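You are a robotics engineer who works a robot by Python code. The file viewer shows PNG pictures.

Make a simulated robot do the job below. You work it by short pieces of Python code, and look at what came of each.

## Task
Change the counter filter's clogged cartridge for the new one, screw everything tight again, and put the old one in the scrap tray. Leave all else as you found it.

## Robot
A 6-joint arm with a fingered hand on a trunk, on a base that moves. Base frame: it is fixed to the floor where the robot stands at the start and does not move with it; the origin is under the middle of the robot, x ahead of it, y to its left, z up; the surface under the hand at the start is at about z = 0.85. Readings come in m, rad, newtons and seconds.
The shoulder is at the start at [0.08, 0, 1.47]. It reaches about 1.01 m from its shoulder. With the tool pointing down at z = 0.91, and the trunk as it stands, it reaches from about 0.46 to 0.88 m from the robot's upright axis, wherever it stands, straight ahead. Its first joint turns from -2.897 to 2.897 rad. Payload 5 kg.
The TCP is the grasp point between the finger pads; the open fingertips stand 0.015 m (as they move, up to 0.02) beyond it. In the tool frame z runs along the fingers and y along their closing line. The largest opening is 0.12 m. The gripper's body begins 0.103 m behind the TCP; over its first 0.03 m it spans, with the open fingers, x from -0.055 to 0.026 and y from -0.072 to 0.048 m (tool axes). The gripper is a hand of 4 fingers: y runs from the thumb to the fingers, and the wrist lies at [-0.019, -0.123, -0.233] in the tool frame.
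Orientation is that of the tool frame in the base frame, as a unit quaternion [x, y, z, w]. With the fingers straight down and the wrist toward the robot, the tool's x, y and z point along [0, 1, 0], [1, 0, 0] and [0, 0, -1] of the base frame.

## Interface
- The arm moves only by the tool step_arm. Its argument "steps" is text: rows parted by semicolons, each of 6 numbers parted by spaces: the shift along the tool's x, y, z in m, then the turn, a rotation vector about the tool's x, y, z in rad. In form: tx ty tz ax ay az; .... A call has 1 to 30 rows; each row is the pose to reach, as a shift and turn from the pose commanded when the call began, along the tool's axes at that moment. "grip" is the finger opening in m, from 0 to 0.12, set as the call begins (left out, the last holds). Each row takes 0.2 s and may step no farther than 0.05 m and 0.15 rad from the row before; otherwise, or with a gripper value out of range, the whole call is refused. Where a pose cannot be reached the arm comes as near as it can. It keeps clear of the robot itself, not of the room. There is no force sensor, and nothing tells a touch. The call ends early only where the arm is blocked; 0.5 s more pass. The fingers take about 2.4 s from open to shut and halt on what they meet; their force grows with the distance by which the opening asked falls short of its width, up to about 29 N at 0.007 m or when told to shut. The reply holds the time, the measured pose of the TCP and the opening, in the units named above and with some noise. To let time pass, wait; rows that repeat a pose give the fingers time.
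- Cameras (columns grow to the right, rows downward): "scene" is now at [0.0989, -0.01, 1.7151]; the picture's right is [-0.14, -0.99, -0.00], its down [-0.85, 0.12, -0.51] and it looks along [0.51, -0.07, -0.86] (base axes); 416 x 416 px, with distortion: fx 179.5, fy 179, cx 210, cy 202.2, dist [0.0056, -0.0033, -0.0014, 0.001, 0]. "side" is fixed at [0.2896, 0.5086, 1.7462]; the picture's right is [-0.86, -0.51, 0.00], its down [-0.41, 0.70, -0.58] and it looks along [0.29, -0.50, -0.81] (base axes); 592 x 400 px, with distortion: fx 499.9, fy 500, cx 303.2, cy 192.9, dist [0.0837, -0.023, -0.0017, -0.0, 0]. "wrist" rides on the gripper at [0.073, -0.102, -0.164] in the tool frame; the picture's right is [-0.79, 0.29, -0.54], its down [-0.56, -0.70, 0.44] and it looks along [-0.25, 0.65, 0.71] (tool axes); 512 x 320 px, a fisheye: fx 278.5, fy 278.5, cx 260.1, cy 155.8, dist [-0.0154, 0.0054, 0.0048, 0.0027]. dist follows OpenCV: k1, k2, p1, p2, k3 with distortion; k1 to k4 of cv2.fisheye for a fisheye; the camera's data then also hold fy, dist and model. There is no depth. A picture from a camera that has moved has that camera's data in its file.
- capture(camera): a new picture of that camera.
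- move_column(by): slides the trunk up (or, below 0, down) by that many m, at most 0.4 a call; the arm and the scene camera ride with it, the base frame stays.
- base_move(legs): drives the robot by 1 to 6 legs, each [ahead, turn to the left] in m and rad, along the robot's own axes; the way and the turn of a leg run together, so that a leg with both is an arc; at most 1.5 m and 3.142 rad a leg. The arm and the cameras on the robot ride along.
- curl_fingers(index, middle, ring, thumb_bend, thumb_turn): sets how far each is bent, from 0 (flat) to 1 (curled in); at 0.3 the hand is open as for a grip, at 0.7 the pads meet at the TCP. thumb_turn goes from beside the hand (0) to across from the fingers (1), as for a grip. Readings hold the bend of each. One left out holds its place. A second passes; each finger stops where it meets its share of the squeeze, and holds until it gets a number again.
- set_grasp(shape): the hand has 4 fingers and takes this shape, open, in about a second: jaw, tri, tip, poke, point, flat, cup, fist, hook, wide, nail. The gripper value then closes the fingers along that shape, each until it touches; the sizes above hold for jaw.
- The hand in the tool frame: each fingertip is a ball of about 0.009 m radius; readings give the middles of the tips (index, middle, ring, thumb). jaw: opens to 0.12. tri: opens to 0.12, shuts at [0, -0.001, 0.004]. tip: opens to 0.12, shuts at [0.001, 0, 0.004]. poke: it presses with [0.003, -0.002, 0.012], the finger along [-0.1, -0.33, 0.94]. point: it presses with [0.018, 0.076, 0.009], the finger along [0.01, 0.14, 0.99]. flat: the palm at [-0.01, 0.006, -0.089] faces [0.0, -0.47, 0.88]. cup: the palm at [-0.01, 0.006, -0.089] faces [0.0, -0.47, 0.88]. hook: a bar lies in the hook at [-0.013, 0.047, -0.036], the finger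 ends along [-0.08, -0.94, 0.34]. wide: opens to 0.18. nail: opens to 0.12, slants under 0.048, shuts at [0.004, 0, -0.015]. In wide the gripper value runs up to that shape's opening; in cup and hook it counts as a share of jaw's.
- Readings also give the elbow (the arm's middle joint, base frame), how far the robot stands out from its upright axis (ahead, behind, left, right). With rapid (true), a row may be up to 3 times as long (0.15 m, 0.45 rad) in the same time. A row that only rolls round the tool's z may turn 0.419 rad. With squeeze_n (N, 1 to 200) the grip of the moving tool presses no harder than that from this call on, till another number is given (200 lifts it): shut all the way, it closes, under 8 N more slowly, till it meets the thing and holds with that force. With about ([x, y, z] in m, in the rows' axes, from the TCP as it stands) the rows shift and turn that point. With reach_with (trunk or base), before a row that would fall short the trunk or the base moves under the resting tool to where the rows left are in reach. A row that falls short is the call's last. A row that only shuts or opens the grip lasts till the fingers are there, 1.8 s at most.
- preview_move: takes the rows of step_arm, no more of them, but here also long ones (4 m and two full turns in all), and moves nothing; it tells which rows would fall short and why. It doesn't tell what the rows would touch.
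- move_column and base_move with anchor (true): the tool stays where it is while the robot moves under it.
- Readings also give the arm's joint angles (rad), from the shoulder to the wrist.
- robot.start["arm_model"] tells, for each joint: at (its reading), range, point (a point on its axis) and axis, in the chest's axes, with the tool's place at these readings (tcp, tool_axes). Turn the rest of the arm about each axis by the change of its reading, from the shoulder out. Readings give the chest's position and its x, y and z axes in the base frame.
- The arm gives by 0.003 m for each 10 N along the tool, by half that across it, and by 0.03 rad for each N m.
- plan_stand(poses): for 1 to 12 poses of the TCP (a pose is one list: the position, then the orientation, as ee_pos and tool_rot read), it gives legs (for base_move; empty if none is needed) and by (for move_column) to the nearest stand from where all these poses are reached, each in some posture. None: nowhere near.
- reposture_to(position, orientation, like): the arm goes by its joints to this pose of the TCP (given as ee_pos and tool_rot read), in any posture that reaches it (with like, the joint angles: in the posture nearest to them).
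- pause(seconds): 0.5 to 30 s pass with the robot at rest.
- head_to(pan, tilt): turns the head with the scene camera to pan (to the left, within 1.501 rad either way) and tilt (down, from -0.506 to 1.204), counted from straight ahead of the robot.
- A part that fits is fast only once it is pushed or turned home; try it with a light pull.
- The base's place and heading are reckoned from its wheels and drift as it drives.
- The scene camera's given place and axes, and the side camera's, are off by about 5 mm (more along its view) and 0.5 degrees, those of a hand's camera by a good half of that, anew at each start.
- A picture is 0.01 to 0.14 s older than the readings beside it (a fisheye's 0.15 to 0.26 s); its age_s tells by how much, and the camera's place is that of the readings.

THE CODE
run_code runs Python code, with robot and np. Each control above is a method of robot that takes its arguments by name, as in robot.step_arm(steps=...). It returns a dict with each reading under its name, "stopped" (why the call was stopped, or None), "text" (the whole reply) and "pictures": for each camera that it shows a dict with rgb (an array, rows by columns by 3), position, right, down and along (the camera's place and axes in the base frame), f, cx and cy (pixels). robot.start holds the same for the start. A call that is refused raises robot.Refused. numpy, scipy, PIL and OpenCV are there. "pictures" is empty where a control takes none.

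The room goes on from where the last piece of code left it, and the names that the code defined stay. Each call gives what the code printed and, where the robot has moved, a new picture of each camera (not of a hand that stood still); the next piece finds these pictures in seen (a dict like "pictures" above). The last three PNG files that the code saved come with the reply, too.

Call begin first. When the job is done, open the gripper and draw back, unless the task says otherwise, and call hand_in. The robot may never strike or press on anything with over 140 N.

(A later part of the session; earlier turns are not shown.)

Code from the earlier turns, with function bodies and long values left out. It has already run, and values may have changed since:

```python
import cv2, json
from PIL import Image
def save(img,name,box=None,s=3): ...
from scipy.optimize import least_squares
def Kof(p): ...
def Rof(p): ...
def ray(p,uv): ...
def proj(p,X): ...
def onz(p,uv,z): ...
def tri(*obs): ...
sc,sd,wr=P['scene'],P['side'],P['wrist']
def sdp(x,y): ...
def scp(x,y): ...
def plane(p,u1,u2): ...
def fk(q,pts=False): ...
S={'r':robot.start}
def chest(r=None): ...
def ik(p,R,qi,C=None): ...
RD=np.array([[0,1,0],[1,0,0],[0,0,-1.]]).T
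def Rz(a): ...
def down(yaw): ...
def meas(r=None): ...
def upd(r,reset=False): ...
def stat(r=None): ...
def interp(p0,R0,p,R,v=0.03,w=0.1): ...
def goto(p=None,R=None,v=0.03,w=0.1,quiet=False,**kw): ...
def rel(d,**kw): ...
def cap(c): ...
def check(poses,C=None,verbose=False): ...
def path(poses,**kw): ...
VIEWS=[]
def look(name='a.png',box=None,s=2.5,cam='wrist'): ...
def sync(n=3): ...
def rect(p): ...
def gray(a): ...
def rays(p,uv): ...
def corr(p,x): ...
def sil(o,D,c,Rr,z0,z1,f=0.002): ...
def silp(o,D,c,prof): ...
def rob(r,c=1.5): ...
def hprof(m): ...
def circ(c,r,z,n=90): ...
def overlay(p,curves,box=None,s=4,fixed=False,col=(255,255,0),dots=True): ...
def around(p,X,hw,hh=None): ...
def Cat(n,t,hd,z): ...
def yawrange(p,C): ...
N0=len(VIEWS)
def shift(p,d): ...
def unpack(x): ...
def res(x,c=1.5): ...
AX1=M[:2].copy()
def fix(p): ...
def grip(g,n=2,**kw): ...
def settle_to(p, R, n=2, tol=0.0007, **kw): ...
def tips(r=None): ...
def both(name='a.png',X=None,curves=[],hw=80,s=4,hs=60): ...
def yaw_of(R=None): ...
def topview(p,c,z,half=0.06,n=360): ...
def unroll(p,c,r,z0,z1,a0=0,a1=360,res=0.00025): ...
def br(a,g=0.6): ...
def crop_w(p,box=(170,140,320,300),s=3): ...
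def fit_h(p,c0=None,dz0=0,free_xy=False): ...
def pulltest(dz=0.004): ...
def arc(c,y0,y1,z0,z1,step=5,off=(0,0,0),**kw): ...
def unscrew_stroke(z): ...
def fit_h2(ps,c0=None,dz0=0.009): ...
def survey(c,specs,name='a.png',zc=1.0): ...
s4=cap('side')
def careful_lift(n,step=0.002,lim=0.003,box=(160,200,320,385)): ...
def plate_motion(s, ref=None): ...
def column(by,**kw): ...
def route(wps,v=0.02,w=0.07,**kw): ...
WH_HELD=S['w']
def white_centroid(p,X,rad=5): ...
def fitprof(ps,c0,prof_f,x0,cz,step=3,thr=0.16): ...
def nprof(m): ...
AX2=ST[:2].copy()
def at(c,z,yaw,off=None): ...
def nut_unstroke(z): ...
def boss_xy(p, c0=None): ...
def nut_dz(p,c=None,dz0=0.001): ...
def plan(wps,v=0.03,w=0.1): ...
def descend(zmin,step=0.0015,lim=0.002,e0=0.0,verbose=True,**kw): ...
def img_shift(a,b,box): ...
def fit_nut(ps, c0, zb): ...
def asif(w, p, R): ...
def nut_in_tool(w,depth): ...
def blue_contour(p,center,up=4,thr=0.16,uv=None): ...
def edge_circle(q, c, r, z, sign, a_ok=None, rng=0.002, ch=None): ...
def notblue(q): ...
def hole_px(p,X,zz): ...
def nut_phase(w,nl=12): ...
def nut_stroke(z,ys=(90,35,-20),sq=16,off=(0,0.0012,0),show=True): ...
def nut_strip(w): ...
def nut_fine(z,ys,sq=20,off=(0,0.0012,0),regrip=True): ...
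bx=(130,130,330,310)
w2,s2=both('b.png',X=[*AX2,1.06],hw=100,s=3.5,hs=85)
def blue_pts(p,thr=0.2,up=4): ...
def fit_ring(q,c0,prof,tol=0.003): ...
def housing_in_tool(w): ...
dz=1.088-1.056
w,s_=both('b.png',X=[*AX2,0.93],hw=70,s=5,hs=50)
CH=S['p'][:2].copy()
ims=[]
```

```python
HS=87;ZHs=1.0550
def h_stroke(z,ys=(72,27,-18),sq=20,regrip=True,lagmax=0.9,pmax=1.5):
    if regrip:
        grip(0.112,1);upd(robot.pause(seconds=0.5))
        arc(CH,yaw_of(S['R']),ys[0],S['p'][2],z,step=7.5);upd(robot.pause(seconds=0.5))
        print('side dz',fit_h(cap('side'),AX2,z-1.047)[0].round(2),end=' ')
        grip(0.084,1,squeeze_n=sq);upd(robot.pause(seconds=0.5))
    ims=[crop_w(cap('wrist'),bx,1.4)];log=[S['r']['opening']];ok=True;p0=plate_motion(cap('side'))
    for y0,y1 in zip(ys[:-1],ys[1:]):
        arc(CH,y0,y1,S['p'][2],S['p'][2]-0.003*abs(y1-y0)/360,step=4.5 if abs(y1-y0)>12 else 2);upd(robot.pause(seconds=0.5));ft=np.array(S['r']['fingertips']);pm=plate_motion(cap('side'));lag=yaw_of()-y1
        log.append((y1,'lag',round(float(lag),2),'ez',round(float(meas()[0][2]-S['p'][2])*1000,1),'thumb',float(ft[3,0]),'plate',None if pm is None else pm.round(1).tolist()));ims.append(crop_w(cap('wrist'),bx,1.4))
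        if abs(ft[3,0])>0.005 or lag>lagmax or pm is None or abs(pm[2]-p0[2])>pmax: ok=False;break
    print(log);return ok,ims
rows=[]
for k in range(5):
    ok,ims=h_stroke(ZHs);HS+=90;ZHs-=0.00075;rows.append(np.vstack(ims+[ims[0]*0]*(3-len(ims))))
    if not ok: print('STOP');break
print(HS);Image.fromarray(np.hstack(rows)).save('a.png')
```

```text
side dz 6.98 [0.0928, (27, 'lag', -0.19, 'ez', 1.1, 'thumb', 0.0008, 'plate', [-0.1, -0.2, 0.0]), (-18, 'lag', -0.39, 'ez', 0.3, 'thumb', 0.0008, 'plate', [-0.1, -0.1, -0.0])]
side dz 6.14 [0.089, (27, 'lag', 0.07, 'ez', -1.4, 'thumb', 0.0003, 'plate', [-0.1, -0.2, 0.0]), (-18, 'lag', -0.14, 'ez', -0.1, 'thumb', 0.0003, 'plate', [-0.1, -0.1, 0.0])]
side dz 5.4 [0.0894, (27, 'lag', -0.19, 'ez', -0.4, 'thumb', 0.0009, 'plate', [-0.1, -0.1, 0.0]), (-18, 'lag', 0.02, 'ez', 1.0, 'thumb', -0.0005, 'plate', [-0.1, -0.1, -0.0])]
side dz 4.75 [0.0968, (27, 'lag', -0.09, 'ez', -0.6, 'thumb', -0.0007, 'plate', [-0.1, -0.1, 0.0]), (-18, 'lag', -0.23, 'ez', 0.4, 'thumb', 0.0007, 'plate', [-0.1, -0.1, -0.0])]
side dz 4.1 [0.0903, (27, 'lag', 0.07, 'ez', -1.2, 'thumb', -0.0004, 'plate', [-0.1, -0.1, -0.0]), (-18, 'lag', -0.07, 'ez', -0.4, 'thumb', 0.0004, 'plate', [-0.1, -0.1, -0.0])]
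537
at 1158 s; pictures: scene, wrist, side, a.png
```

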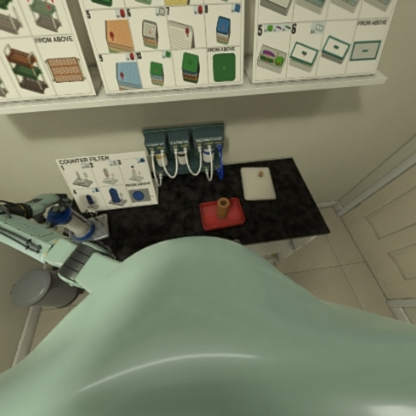

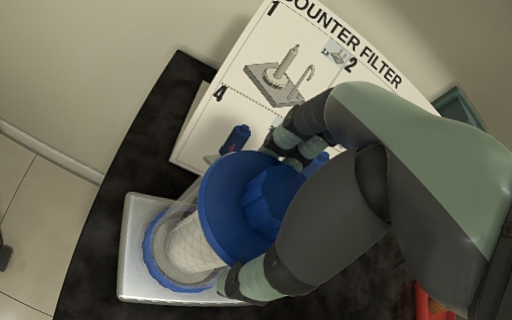

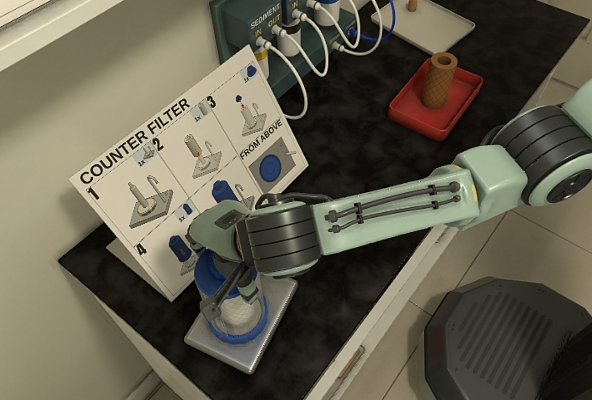

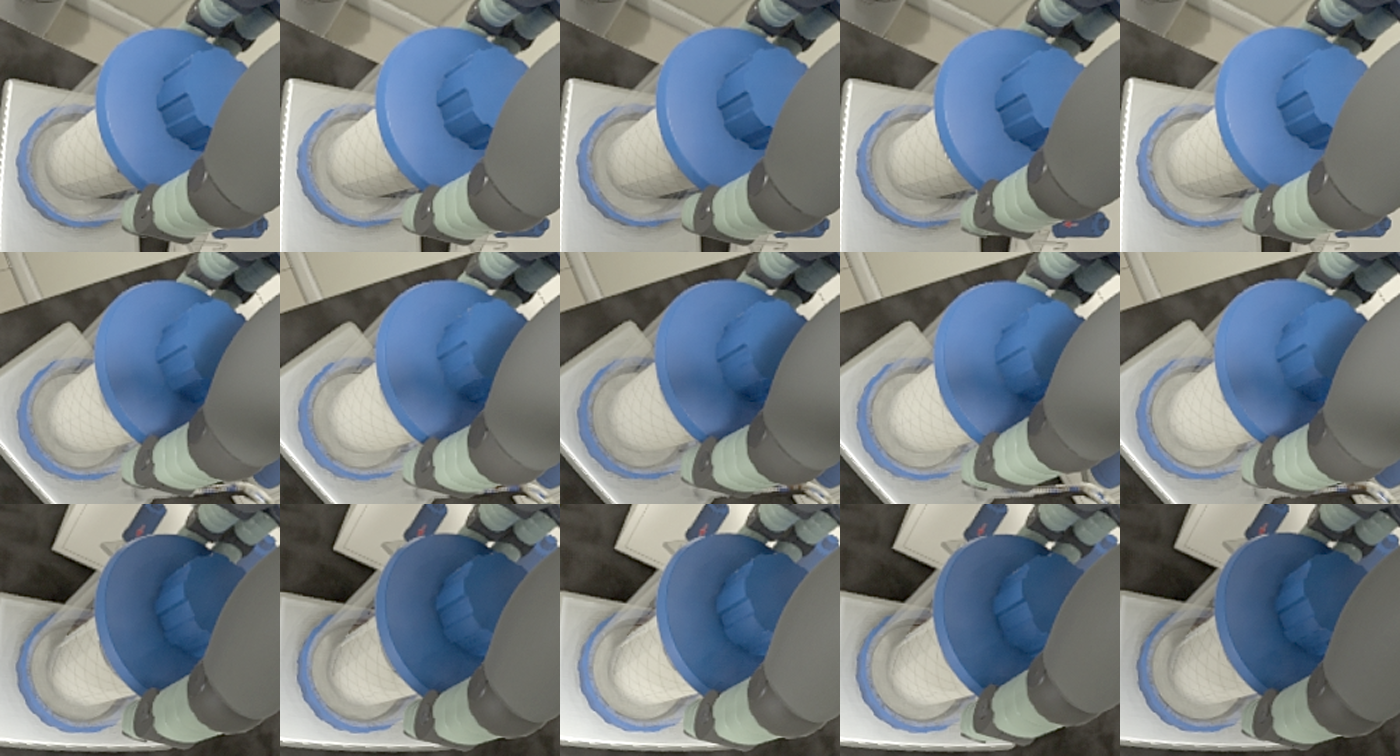

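```python
rows=[]
for k in range(5):
    ok,ims=h_stroke(ZHs);HS+=90;ZHs-=0.00075;rows.append(np.vstack(ims+[ims[0]*0]*(3-len(ims))))
    if not ok: print('STOP');break
print(HS);Image.fromarray(np.hstack(rows)).save('a.png')
```

```text
side dz 3.34 [0.0897, (27, 'lag', -0.19, 'ez', -1.4, 'thumb', -0.0009, 'plate', [-0.0, -0.1, -0.0]), (-18, 'lag', -0.14, 'ez', 0.4, 'thumb', 0.0005, 'plate', [-0.1, -0.1, -0.0])]
side dz 2.45 [0.0901, (27, 'lag', -0.19, 'ez', 0.3, 'thumb', -0.0001, 'plate', [-0.0, -0.1, -0.0]), (-18, 'lag', 0.02, 'ez', -0.5, 'thumb', -0.0001, 'plate', [-0.0, -0.1, -0.0])]
side dz 1.84 [0.0885, (27, 'lag', -0.09, 'ez', 0.9, 'thumb', 0.0007, 'plate', [-0.0, -0.1, -0.0]), (-18, 'lag', 0.02, 'ez', -0.2, 'thumb', -0.0004, 'plate', [-0.0, -0.1, -0.0])]
side dz 1.12 [0.0921, (27, 'lag', -0.09, 'ez', -0.7, 'thumb', 0.0003, 'plate', [0.0, -0.1, -0.0]), (-18, 'lag', 0.02, 'ez', 0.5, 'thumb', 0.0015, 'plate', [-0.0, -0.0, -0.1])]
side dz 0.34 [0.0932, (27, 'lag', -0.34, 'ez', -0.5, 'thumb', 0.0006, 'plate', [0.0, -0.1, -0.1]), (-18, 'lag', 0.02, 'ez', -0.9, 'thumb', -0.0002, 'plate', [-0.1, 0.0, -0.2])]
987
at 1224 s; pictures: scene, wrist, side, a.png
```

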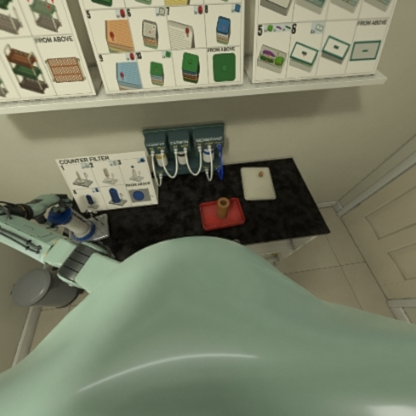

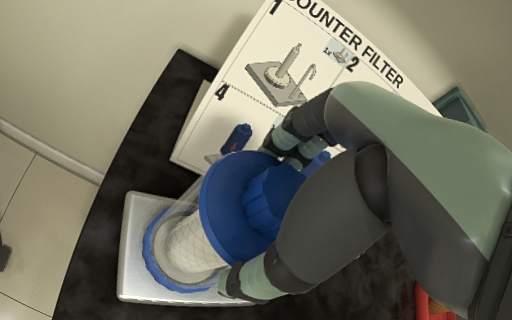

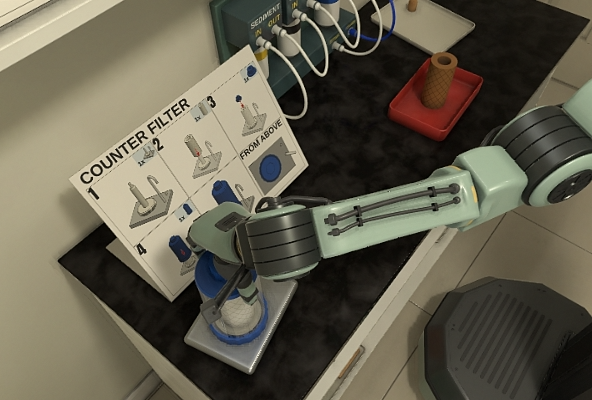

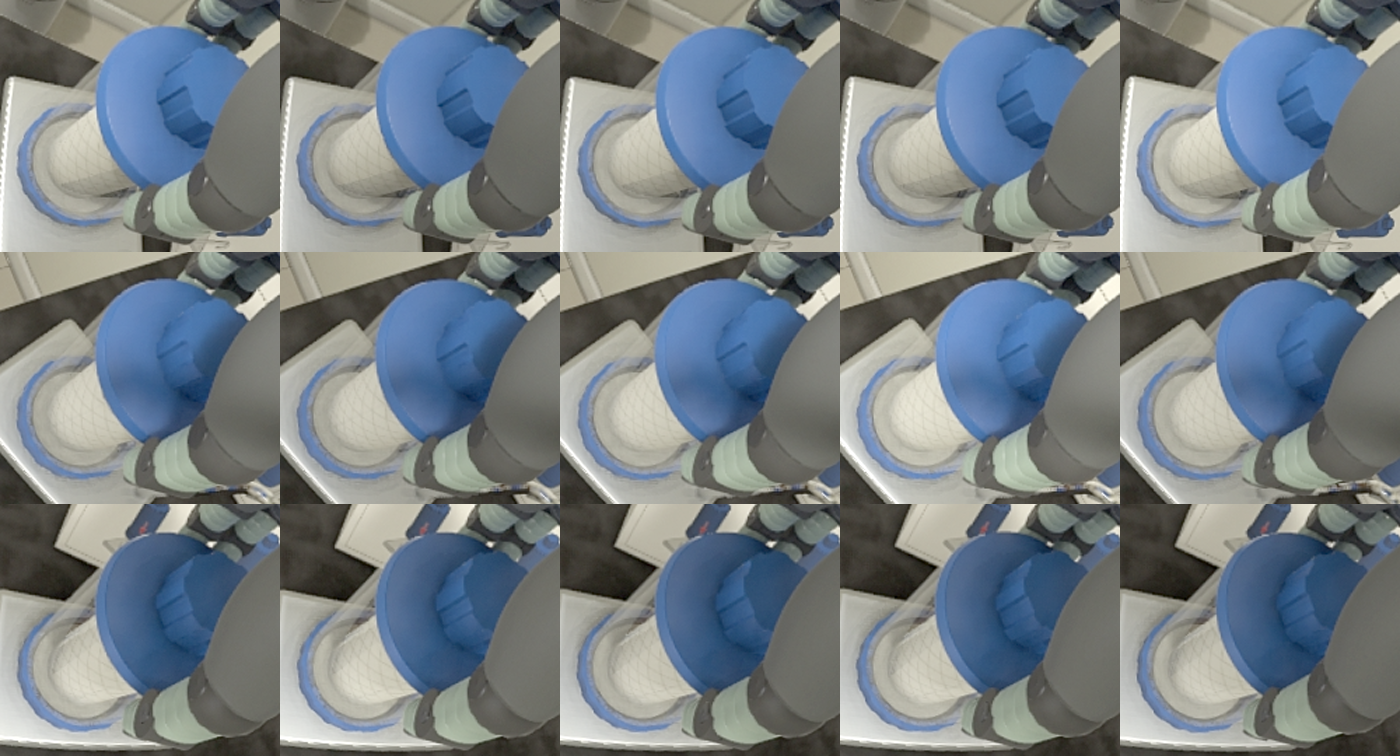

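```python
ok,ims=h_stroke(ZHs,ys=(72,57,42,32,24,16,8,2,-4,-10,-16),lagmax=1.4,pmax=1.5)
print(ok,yaw_of(S['R']))
ims=ims[-8:]
while len(ims)<8: ims.append(ims[0]*0)
Image.fromarray(np.vstack([np.hstack(ims[:4]),np.hstack(ims[4:])])).save('a.png')
```

```text
side dz -0.29 [0.0961, (57, 'lag', -0.24, 'ez', -0.7, 'thumb', 0.0006, 'plate', [-0.0, -0.1, -0.0]), (42, 'lag', -0.05, 'ez', -0.9, 'thumb', 0.0006, 'plate', [0.0, -0.1, -0.0]), (32, 'lag', -0.15, 'ez', -1.1, 'thumb', 0.0006, 'plate', [0.0, -0.1, -0.0]), (24, 'lag', 0.08, 'ez', 0.1, 'thumb', -0.0011, 'plate', [-0.0, 0.0, -0.1]), (16, 'lag', -0.15, 'ez', 0.1, 'thumb', -0.0004, 'plate', [-0.0, -0.1, -0.1]), (8, 'lag', 0.03, 'ez', 0.1, 'thumb', -0.0004, 'plate', [0.0, -0.1, -0.1]), (2, 'lag', 0.27, 'ez', 0.2, 'thumb', -0.0008, 'plate', [0.0, -0.1, -0.1]), (-4, 'lag', 0.19, 'ez', -1.2, 'thumb', -0.0017, 'plate', [0.1, -0.1, -0.1]), (-10, 'lag', 0.67, 'ez', -1.3, 'thumb', -0.0017, 'plate', [0.1, -0.1, -0.1]), (-16, 'lag', 0.89, 'ez', -1.2, 'thumb', -0.0017, 'plate', [0.1, -0.0, -0.1])]
True -15.999999999999996
at 1246 s; pictures: scene, wrist, side, a.png
```

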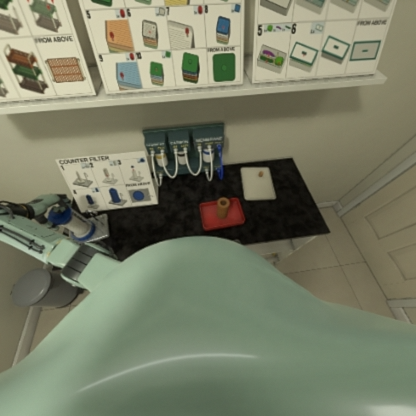

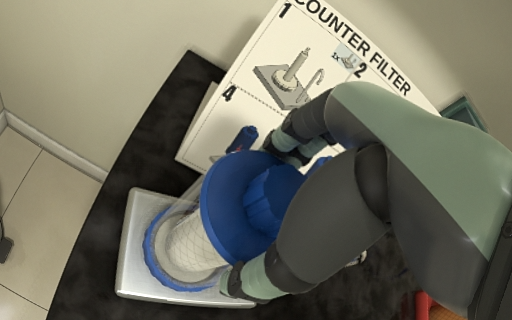

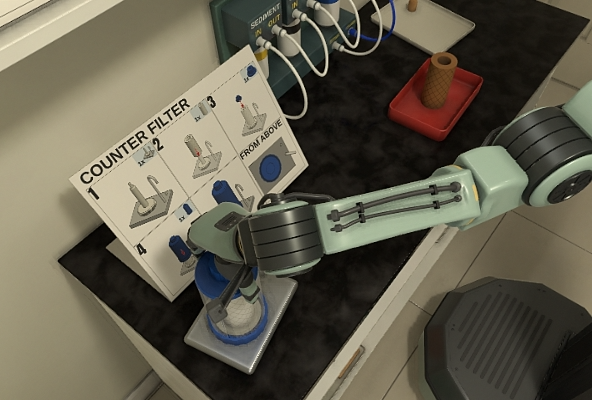

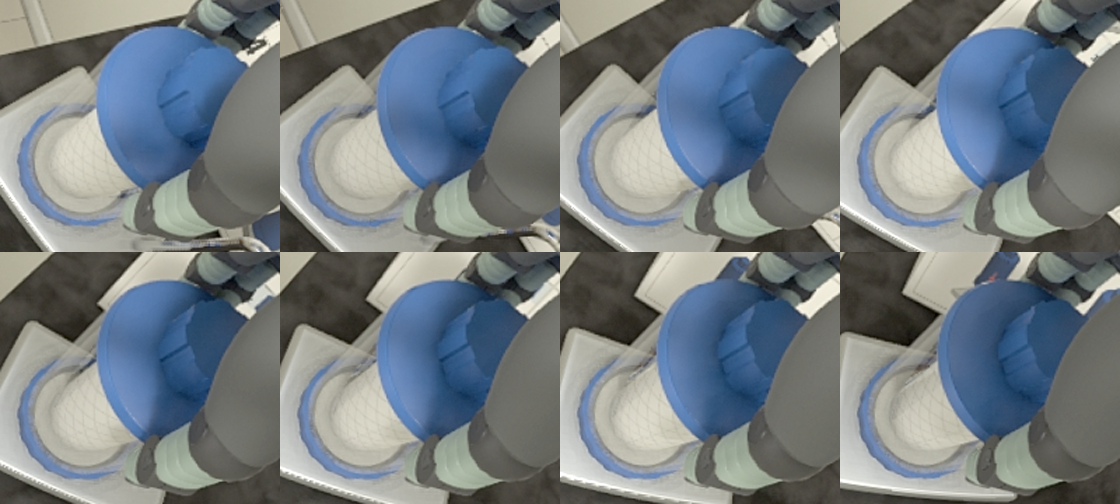

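```python
HS+=88;ZHs-=0.0007
goto(None,down(-14.5),w=0.04,quiet=True)
ok,ims=h_stroke(ZHs,ys=(66,63,60,57,54,51,48,45,42),sq=22,lagmax=2.2,pmax=1.5)
print(ok,yaw_of(S['R']))
ims=ims[-8:]
while len(ims)<8: ims.append(ims[0]*0)
Image.fromarray(np.vstack([np.hstack(ims[:4]),np.hstack(ims[4:])])).save('a.png')
```

```text
side dz -0.93 [0.0931, (63, 'lag', 0.4, 'ez', -0.7, 'thumb', -0.0018, 'plate', [0.0, -0.0, -0.1]), (60, 'lag', 0.45, 'ez', -0.4, 'thumb', -0.0003, 'plate', [0.1, -0.0, -0.1]), (57, 'lag', 0.84, 'ez', -0.4, 'thumb', -0.0003, 'plate', [0.1, -0.0, -0.1]), (54, 'lag', 1.09, 'ez', -0.7, 'thumb', -0.0009, 'plate', [-0.2, 0.2, -0.3]), (51, 'lag', 1.44, 'ez', -0.7, 'thumb', 0.0001, 'plate', [-1.6, 1.2, -2.3])]
False 51.0
at 1260 s; pictures: scene, wrist, side, a.png
```

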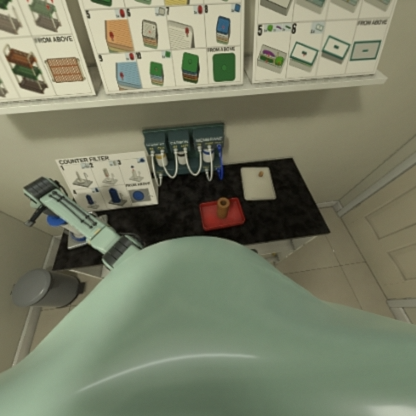

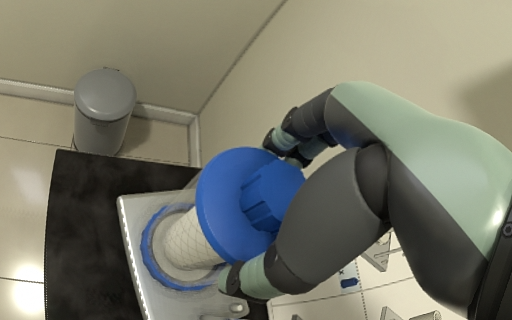

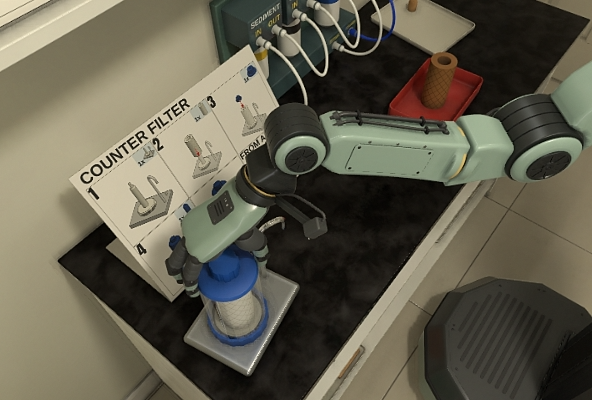

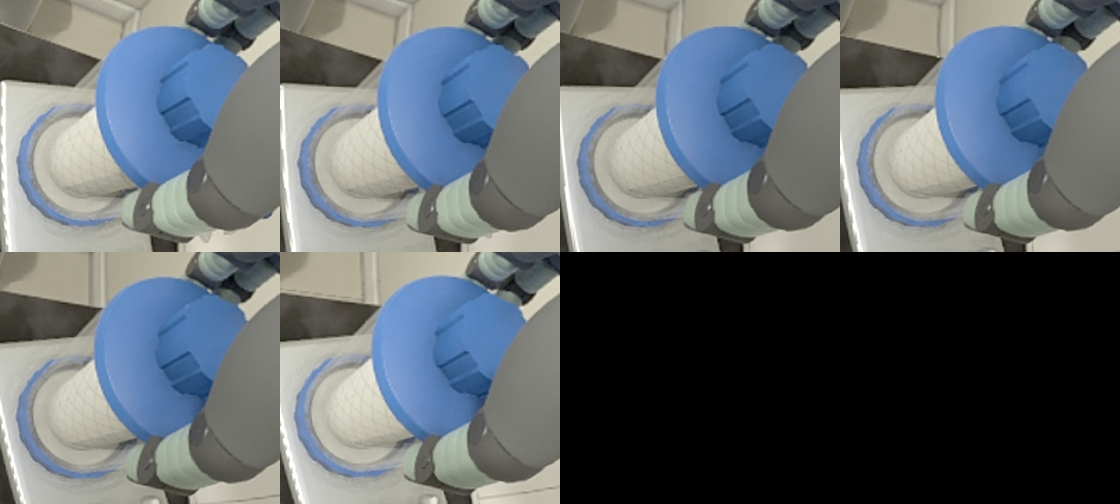

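```python
CH=CH+np.array([-0.0016,0.0012])
goto([*CH,S['p'][2]-0.001],v=0.002)
print(plate_motion(cap('side')))
CH=CH+np.array([-0.001,0.0008])
goto([*CH,S['p'][2]],down(48),w=0.025);upd(robot.pause(seconds=0.5))
print(plate_motion(cap('side')),S['r']['fingertips'])
both('a.png',X=[*AX2,0.97],hw=100,s=3.5,hs=80);
```

```text
t 1260.6 pos [0.5772 0.2726 1.0459] err mm [ 0.1 -1.7  0.2] rot err deg [ 0.14 -0.29  1.3 ] open 0.0924 q [-0.84  0.67  1.22  0.12 -1.25 -0.2 ] stopped None
[-2.   1.4 -2.6]
t 1261.6 pos [0.5767 0.2718 1.047 ] err mm [ 0.6 -3.3  1.3] rot err deg [ 0.13 -0.3   1.14] open 0.0924 q [-0.85  0.66  1.23  0.08 -1.24 -0.13] stopped None
[-3.5  2.7 -4.5] [[0.0097, 0.0549, 0.0062], [-0.011, 0.0522, 0.0052], [-0.0328, -0.0053, -0.0783], [0.0001, -0.0538, 0.0034]]
at 1263 s; pictures: scene, wrist, side, a.png
```

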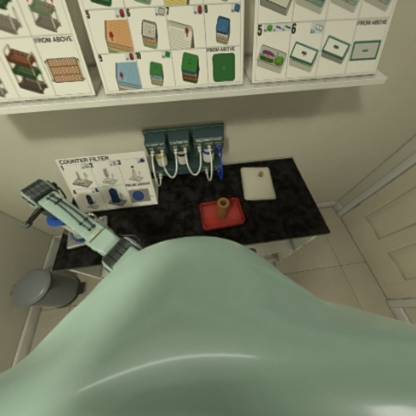

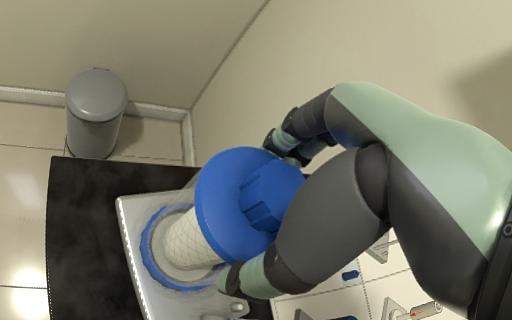

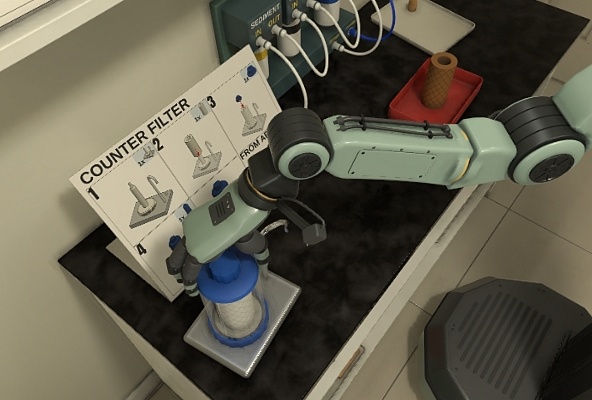

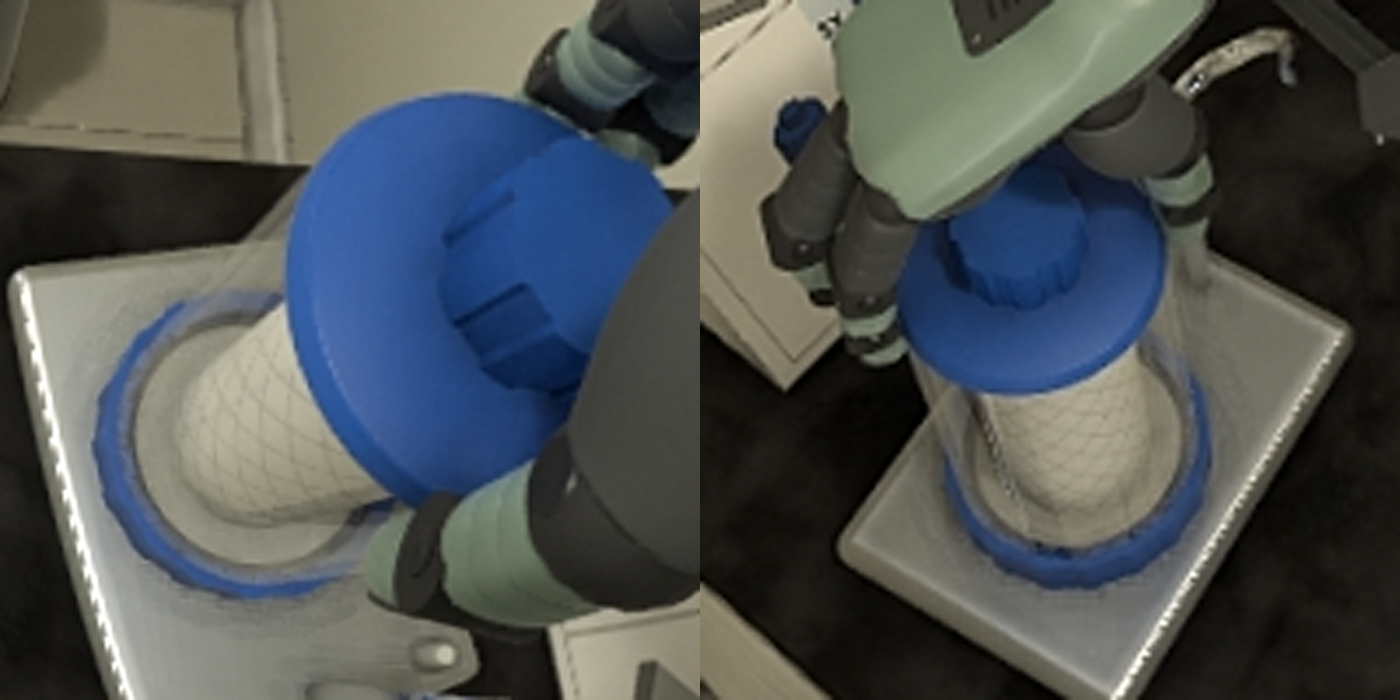

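```python
goto(S['p']+[0,0,0.001],down(49),w=0.025,quiet=True)
grip(0.118,1);upd(robot.pause(seconds=0.7));stat()
pm=plate_motion(cap('side'));print(pm);AX3=AX2+pm[:2]/1000
goto([*AX3,1.06],v=0.005,quiet=True)
goto([*AX3,1.135],v=0.012,quiet=True)
V=survey(AX3,[(90,(-0.06,-0.03),1.135),(60,(-0.04,-0.01),1.13),(20,(-0.04,-0.01),1.13),(-15,(-0.05,-0.02),1.135),(45,(-0.07,-0.08),1.125)])
print('now',fit_h2(V,AX3,0.0),'start',fit_h2(VIEWS[N0:N0+5],AX1,0.0))
route([([0.55,0.10,1.13],35),([0.53,0.0,1.13],25)],v=0.025)
sF=cap('side')
REF0=sd
def knob_top(p,c): return br(topview(p,c,1.0875,0.03,400))
a=np.hstack([overlay(p,[],(160,200,320,385),4.5) for p in (sd,sF)]);Image.fromarray(a).save('a.png')
x=fit_h2(V,AX3,0.0);AX3=AX3+x[1:]/1000
Image.fromarray(np.hstack([knob_top(VIEWS[N0+1],AX1),knob_top(V[0],AX3),knob_top(VIEWS[N0+2],AX1),knob_top(V[1],AX3)])).save('b.png')
print(AX3-AX1,plate_motion(sF,sd))
```

```text
t 1265.4 pos [0.5759 0.2742 1.0464] err mm [-0.2 -0.9 -0.3] rot err deg [ 0.24 -0.33 -0.33] open 0.1148 q [-0.85  0.66  1.23  0.07 -1.25 -0.12] stopped None
[-3.6  2.7 -4.5]
now [-0.4624 -0.0194 -0.1203] start [-0.8905  0.3122  0.5822]
t 1283.7 pos [0.5283 0.0004 1.1295] err mm [-1.7  0.4 -0.5] rot err deg [ 0.23 -0.28 -0.09] open 0.1149 q [-0.55  0.3   2.13  0.   -1.78  0.  ] stopped None
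[-0.0063  0.0066] [-6.9  6.9  3.3]
at 1284 s; pictures: scene, wrist, side, a.png, b.png
```

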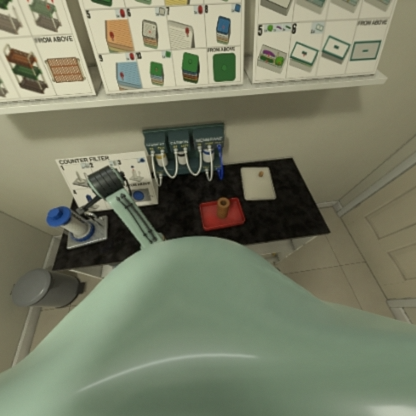

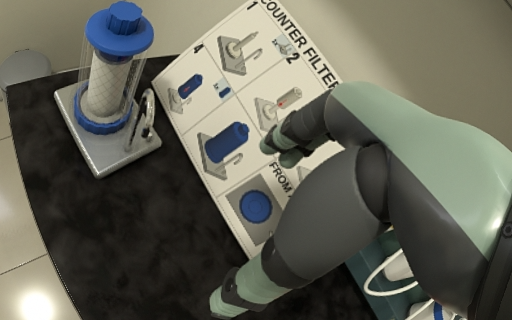

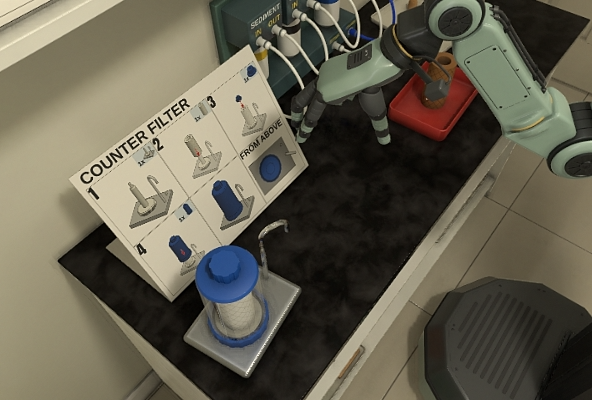

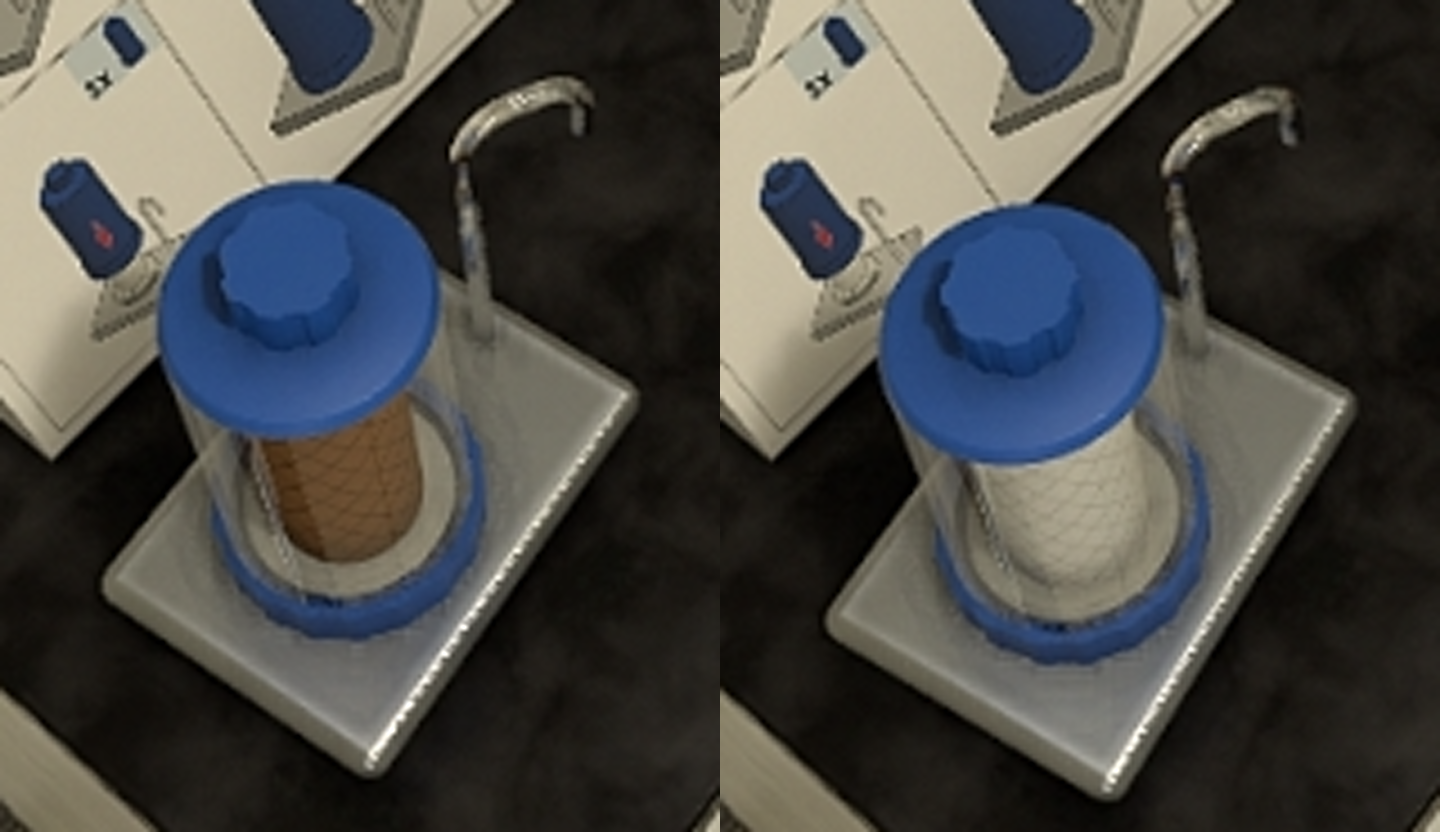

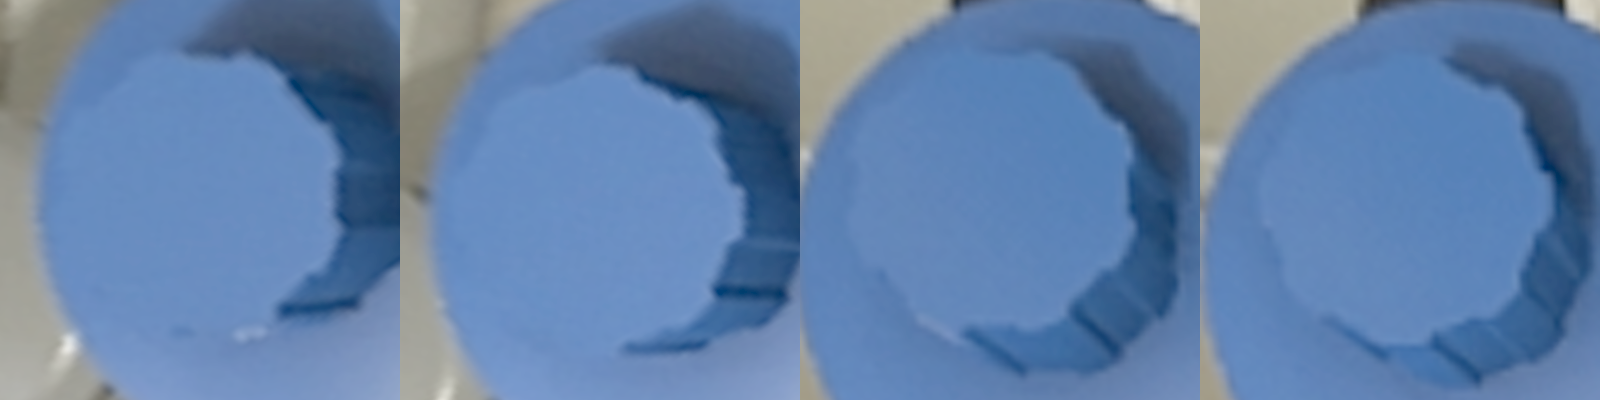

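```python
route([([0.52,-0.10,1.14],10)],v=0.025)
upd(robot.pause(seconds=2))
sF=cap('side');scF=cap('scene')
Image.fromarray(np.hstack([overlay(p,[],(0,0,592,400),1.3) for p in (sd,sF)])).save('a.png')
save(scF['rgb'],'b.png',(30,110,340,290),4.5)
```

```text
t 1285.2 pos [ 0.5185 -0.0997  1.1394] err mm [-1.5  0.3 -0.6] rot err deg [ 0.25 -0.06 -0.27] open 0.1149 q [-0.4   0.24  2.28 -0.06 -1.87  0.07] stopped None
at 1287 s; pictures: scene, wrist, side, a.png, b.png
```

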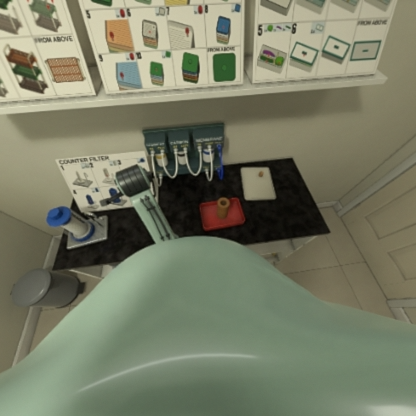

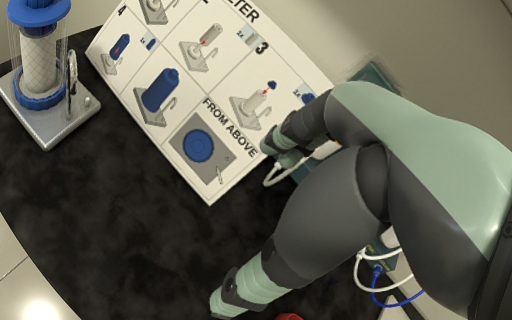

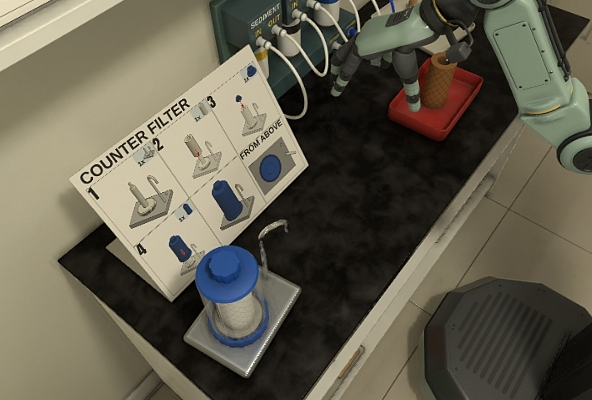

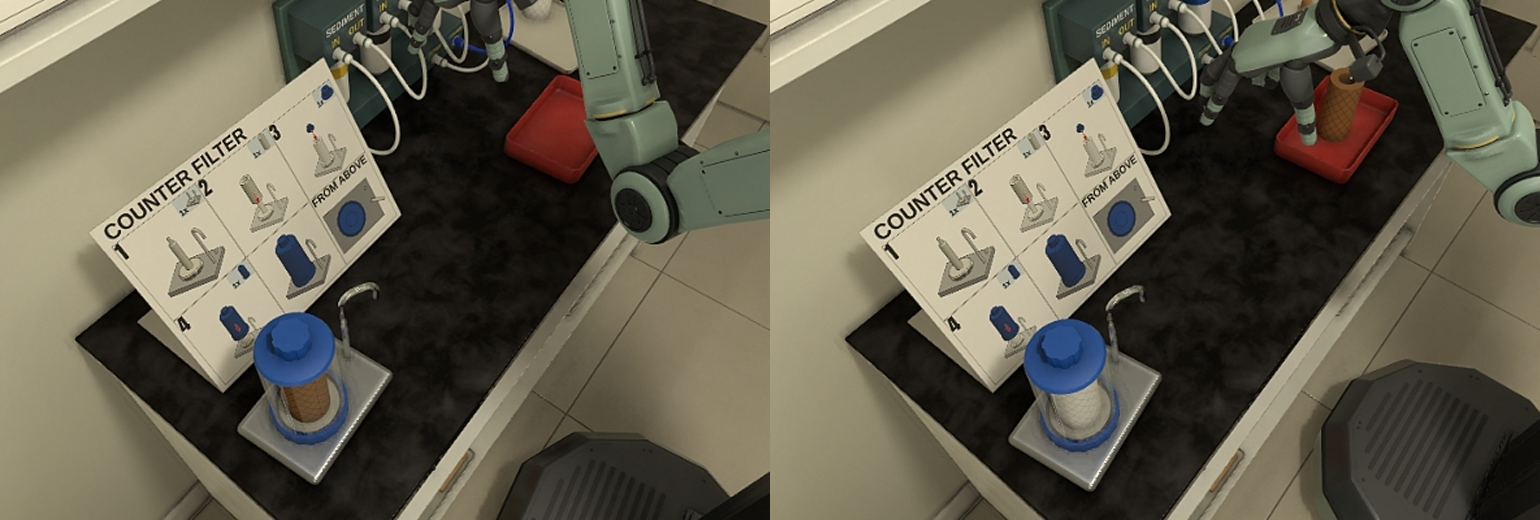

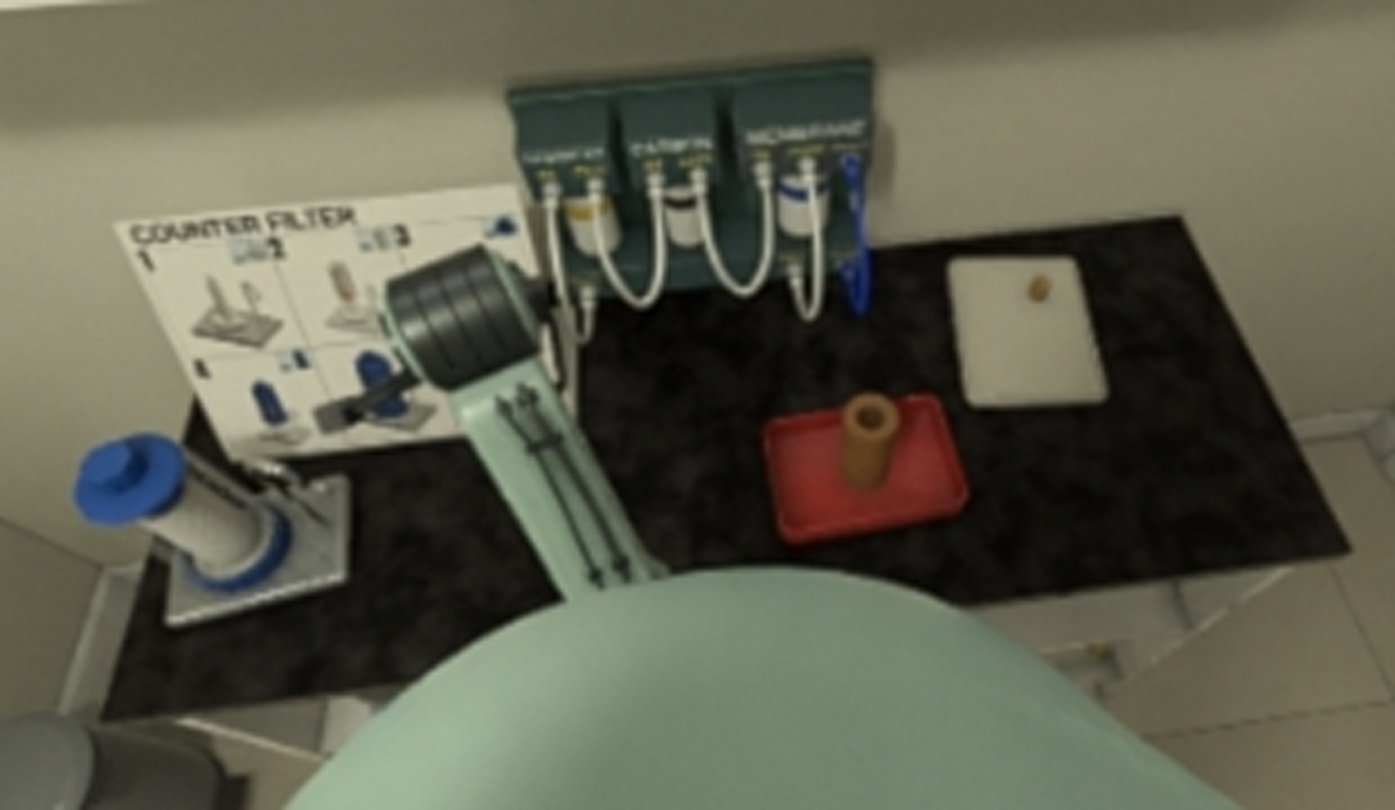

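Request:
hand_in()

```text
Handed in.
```

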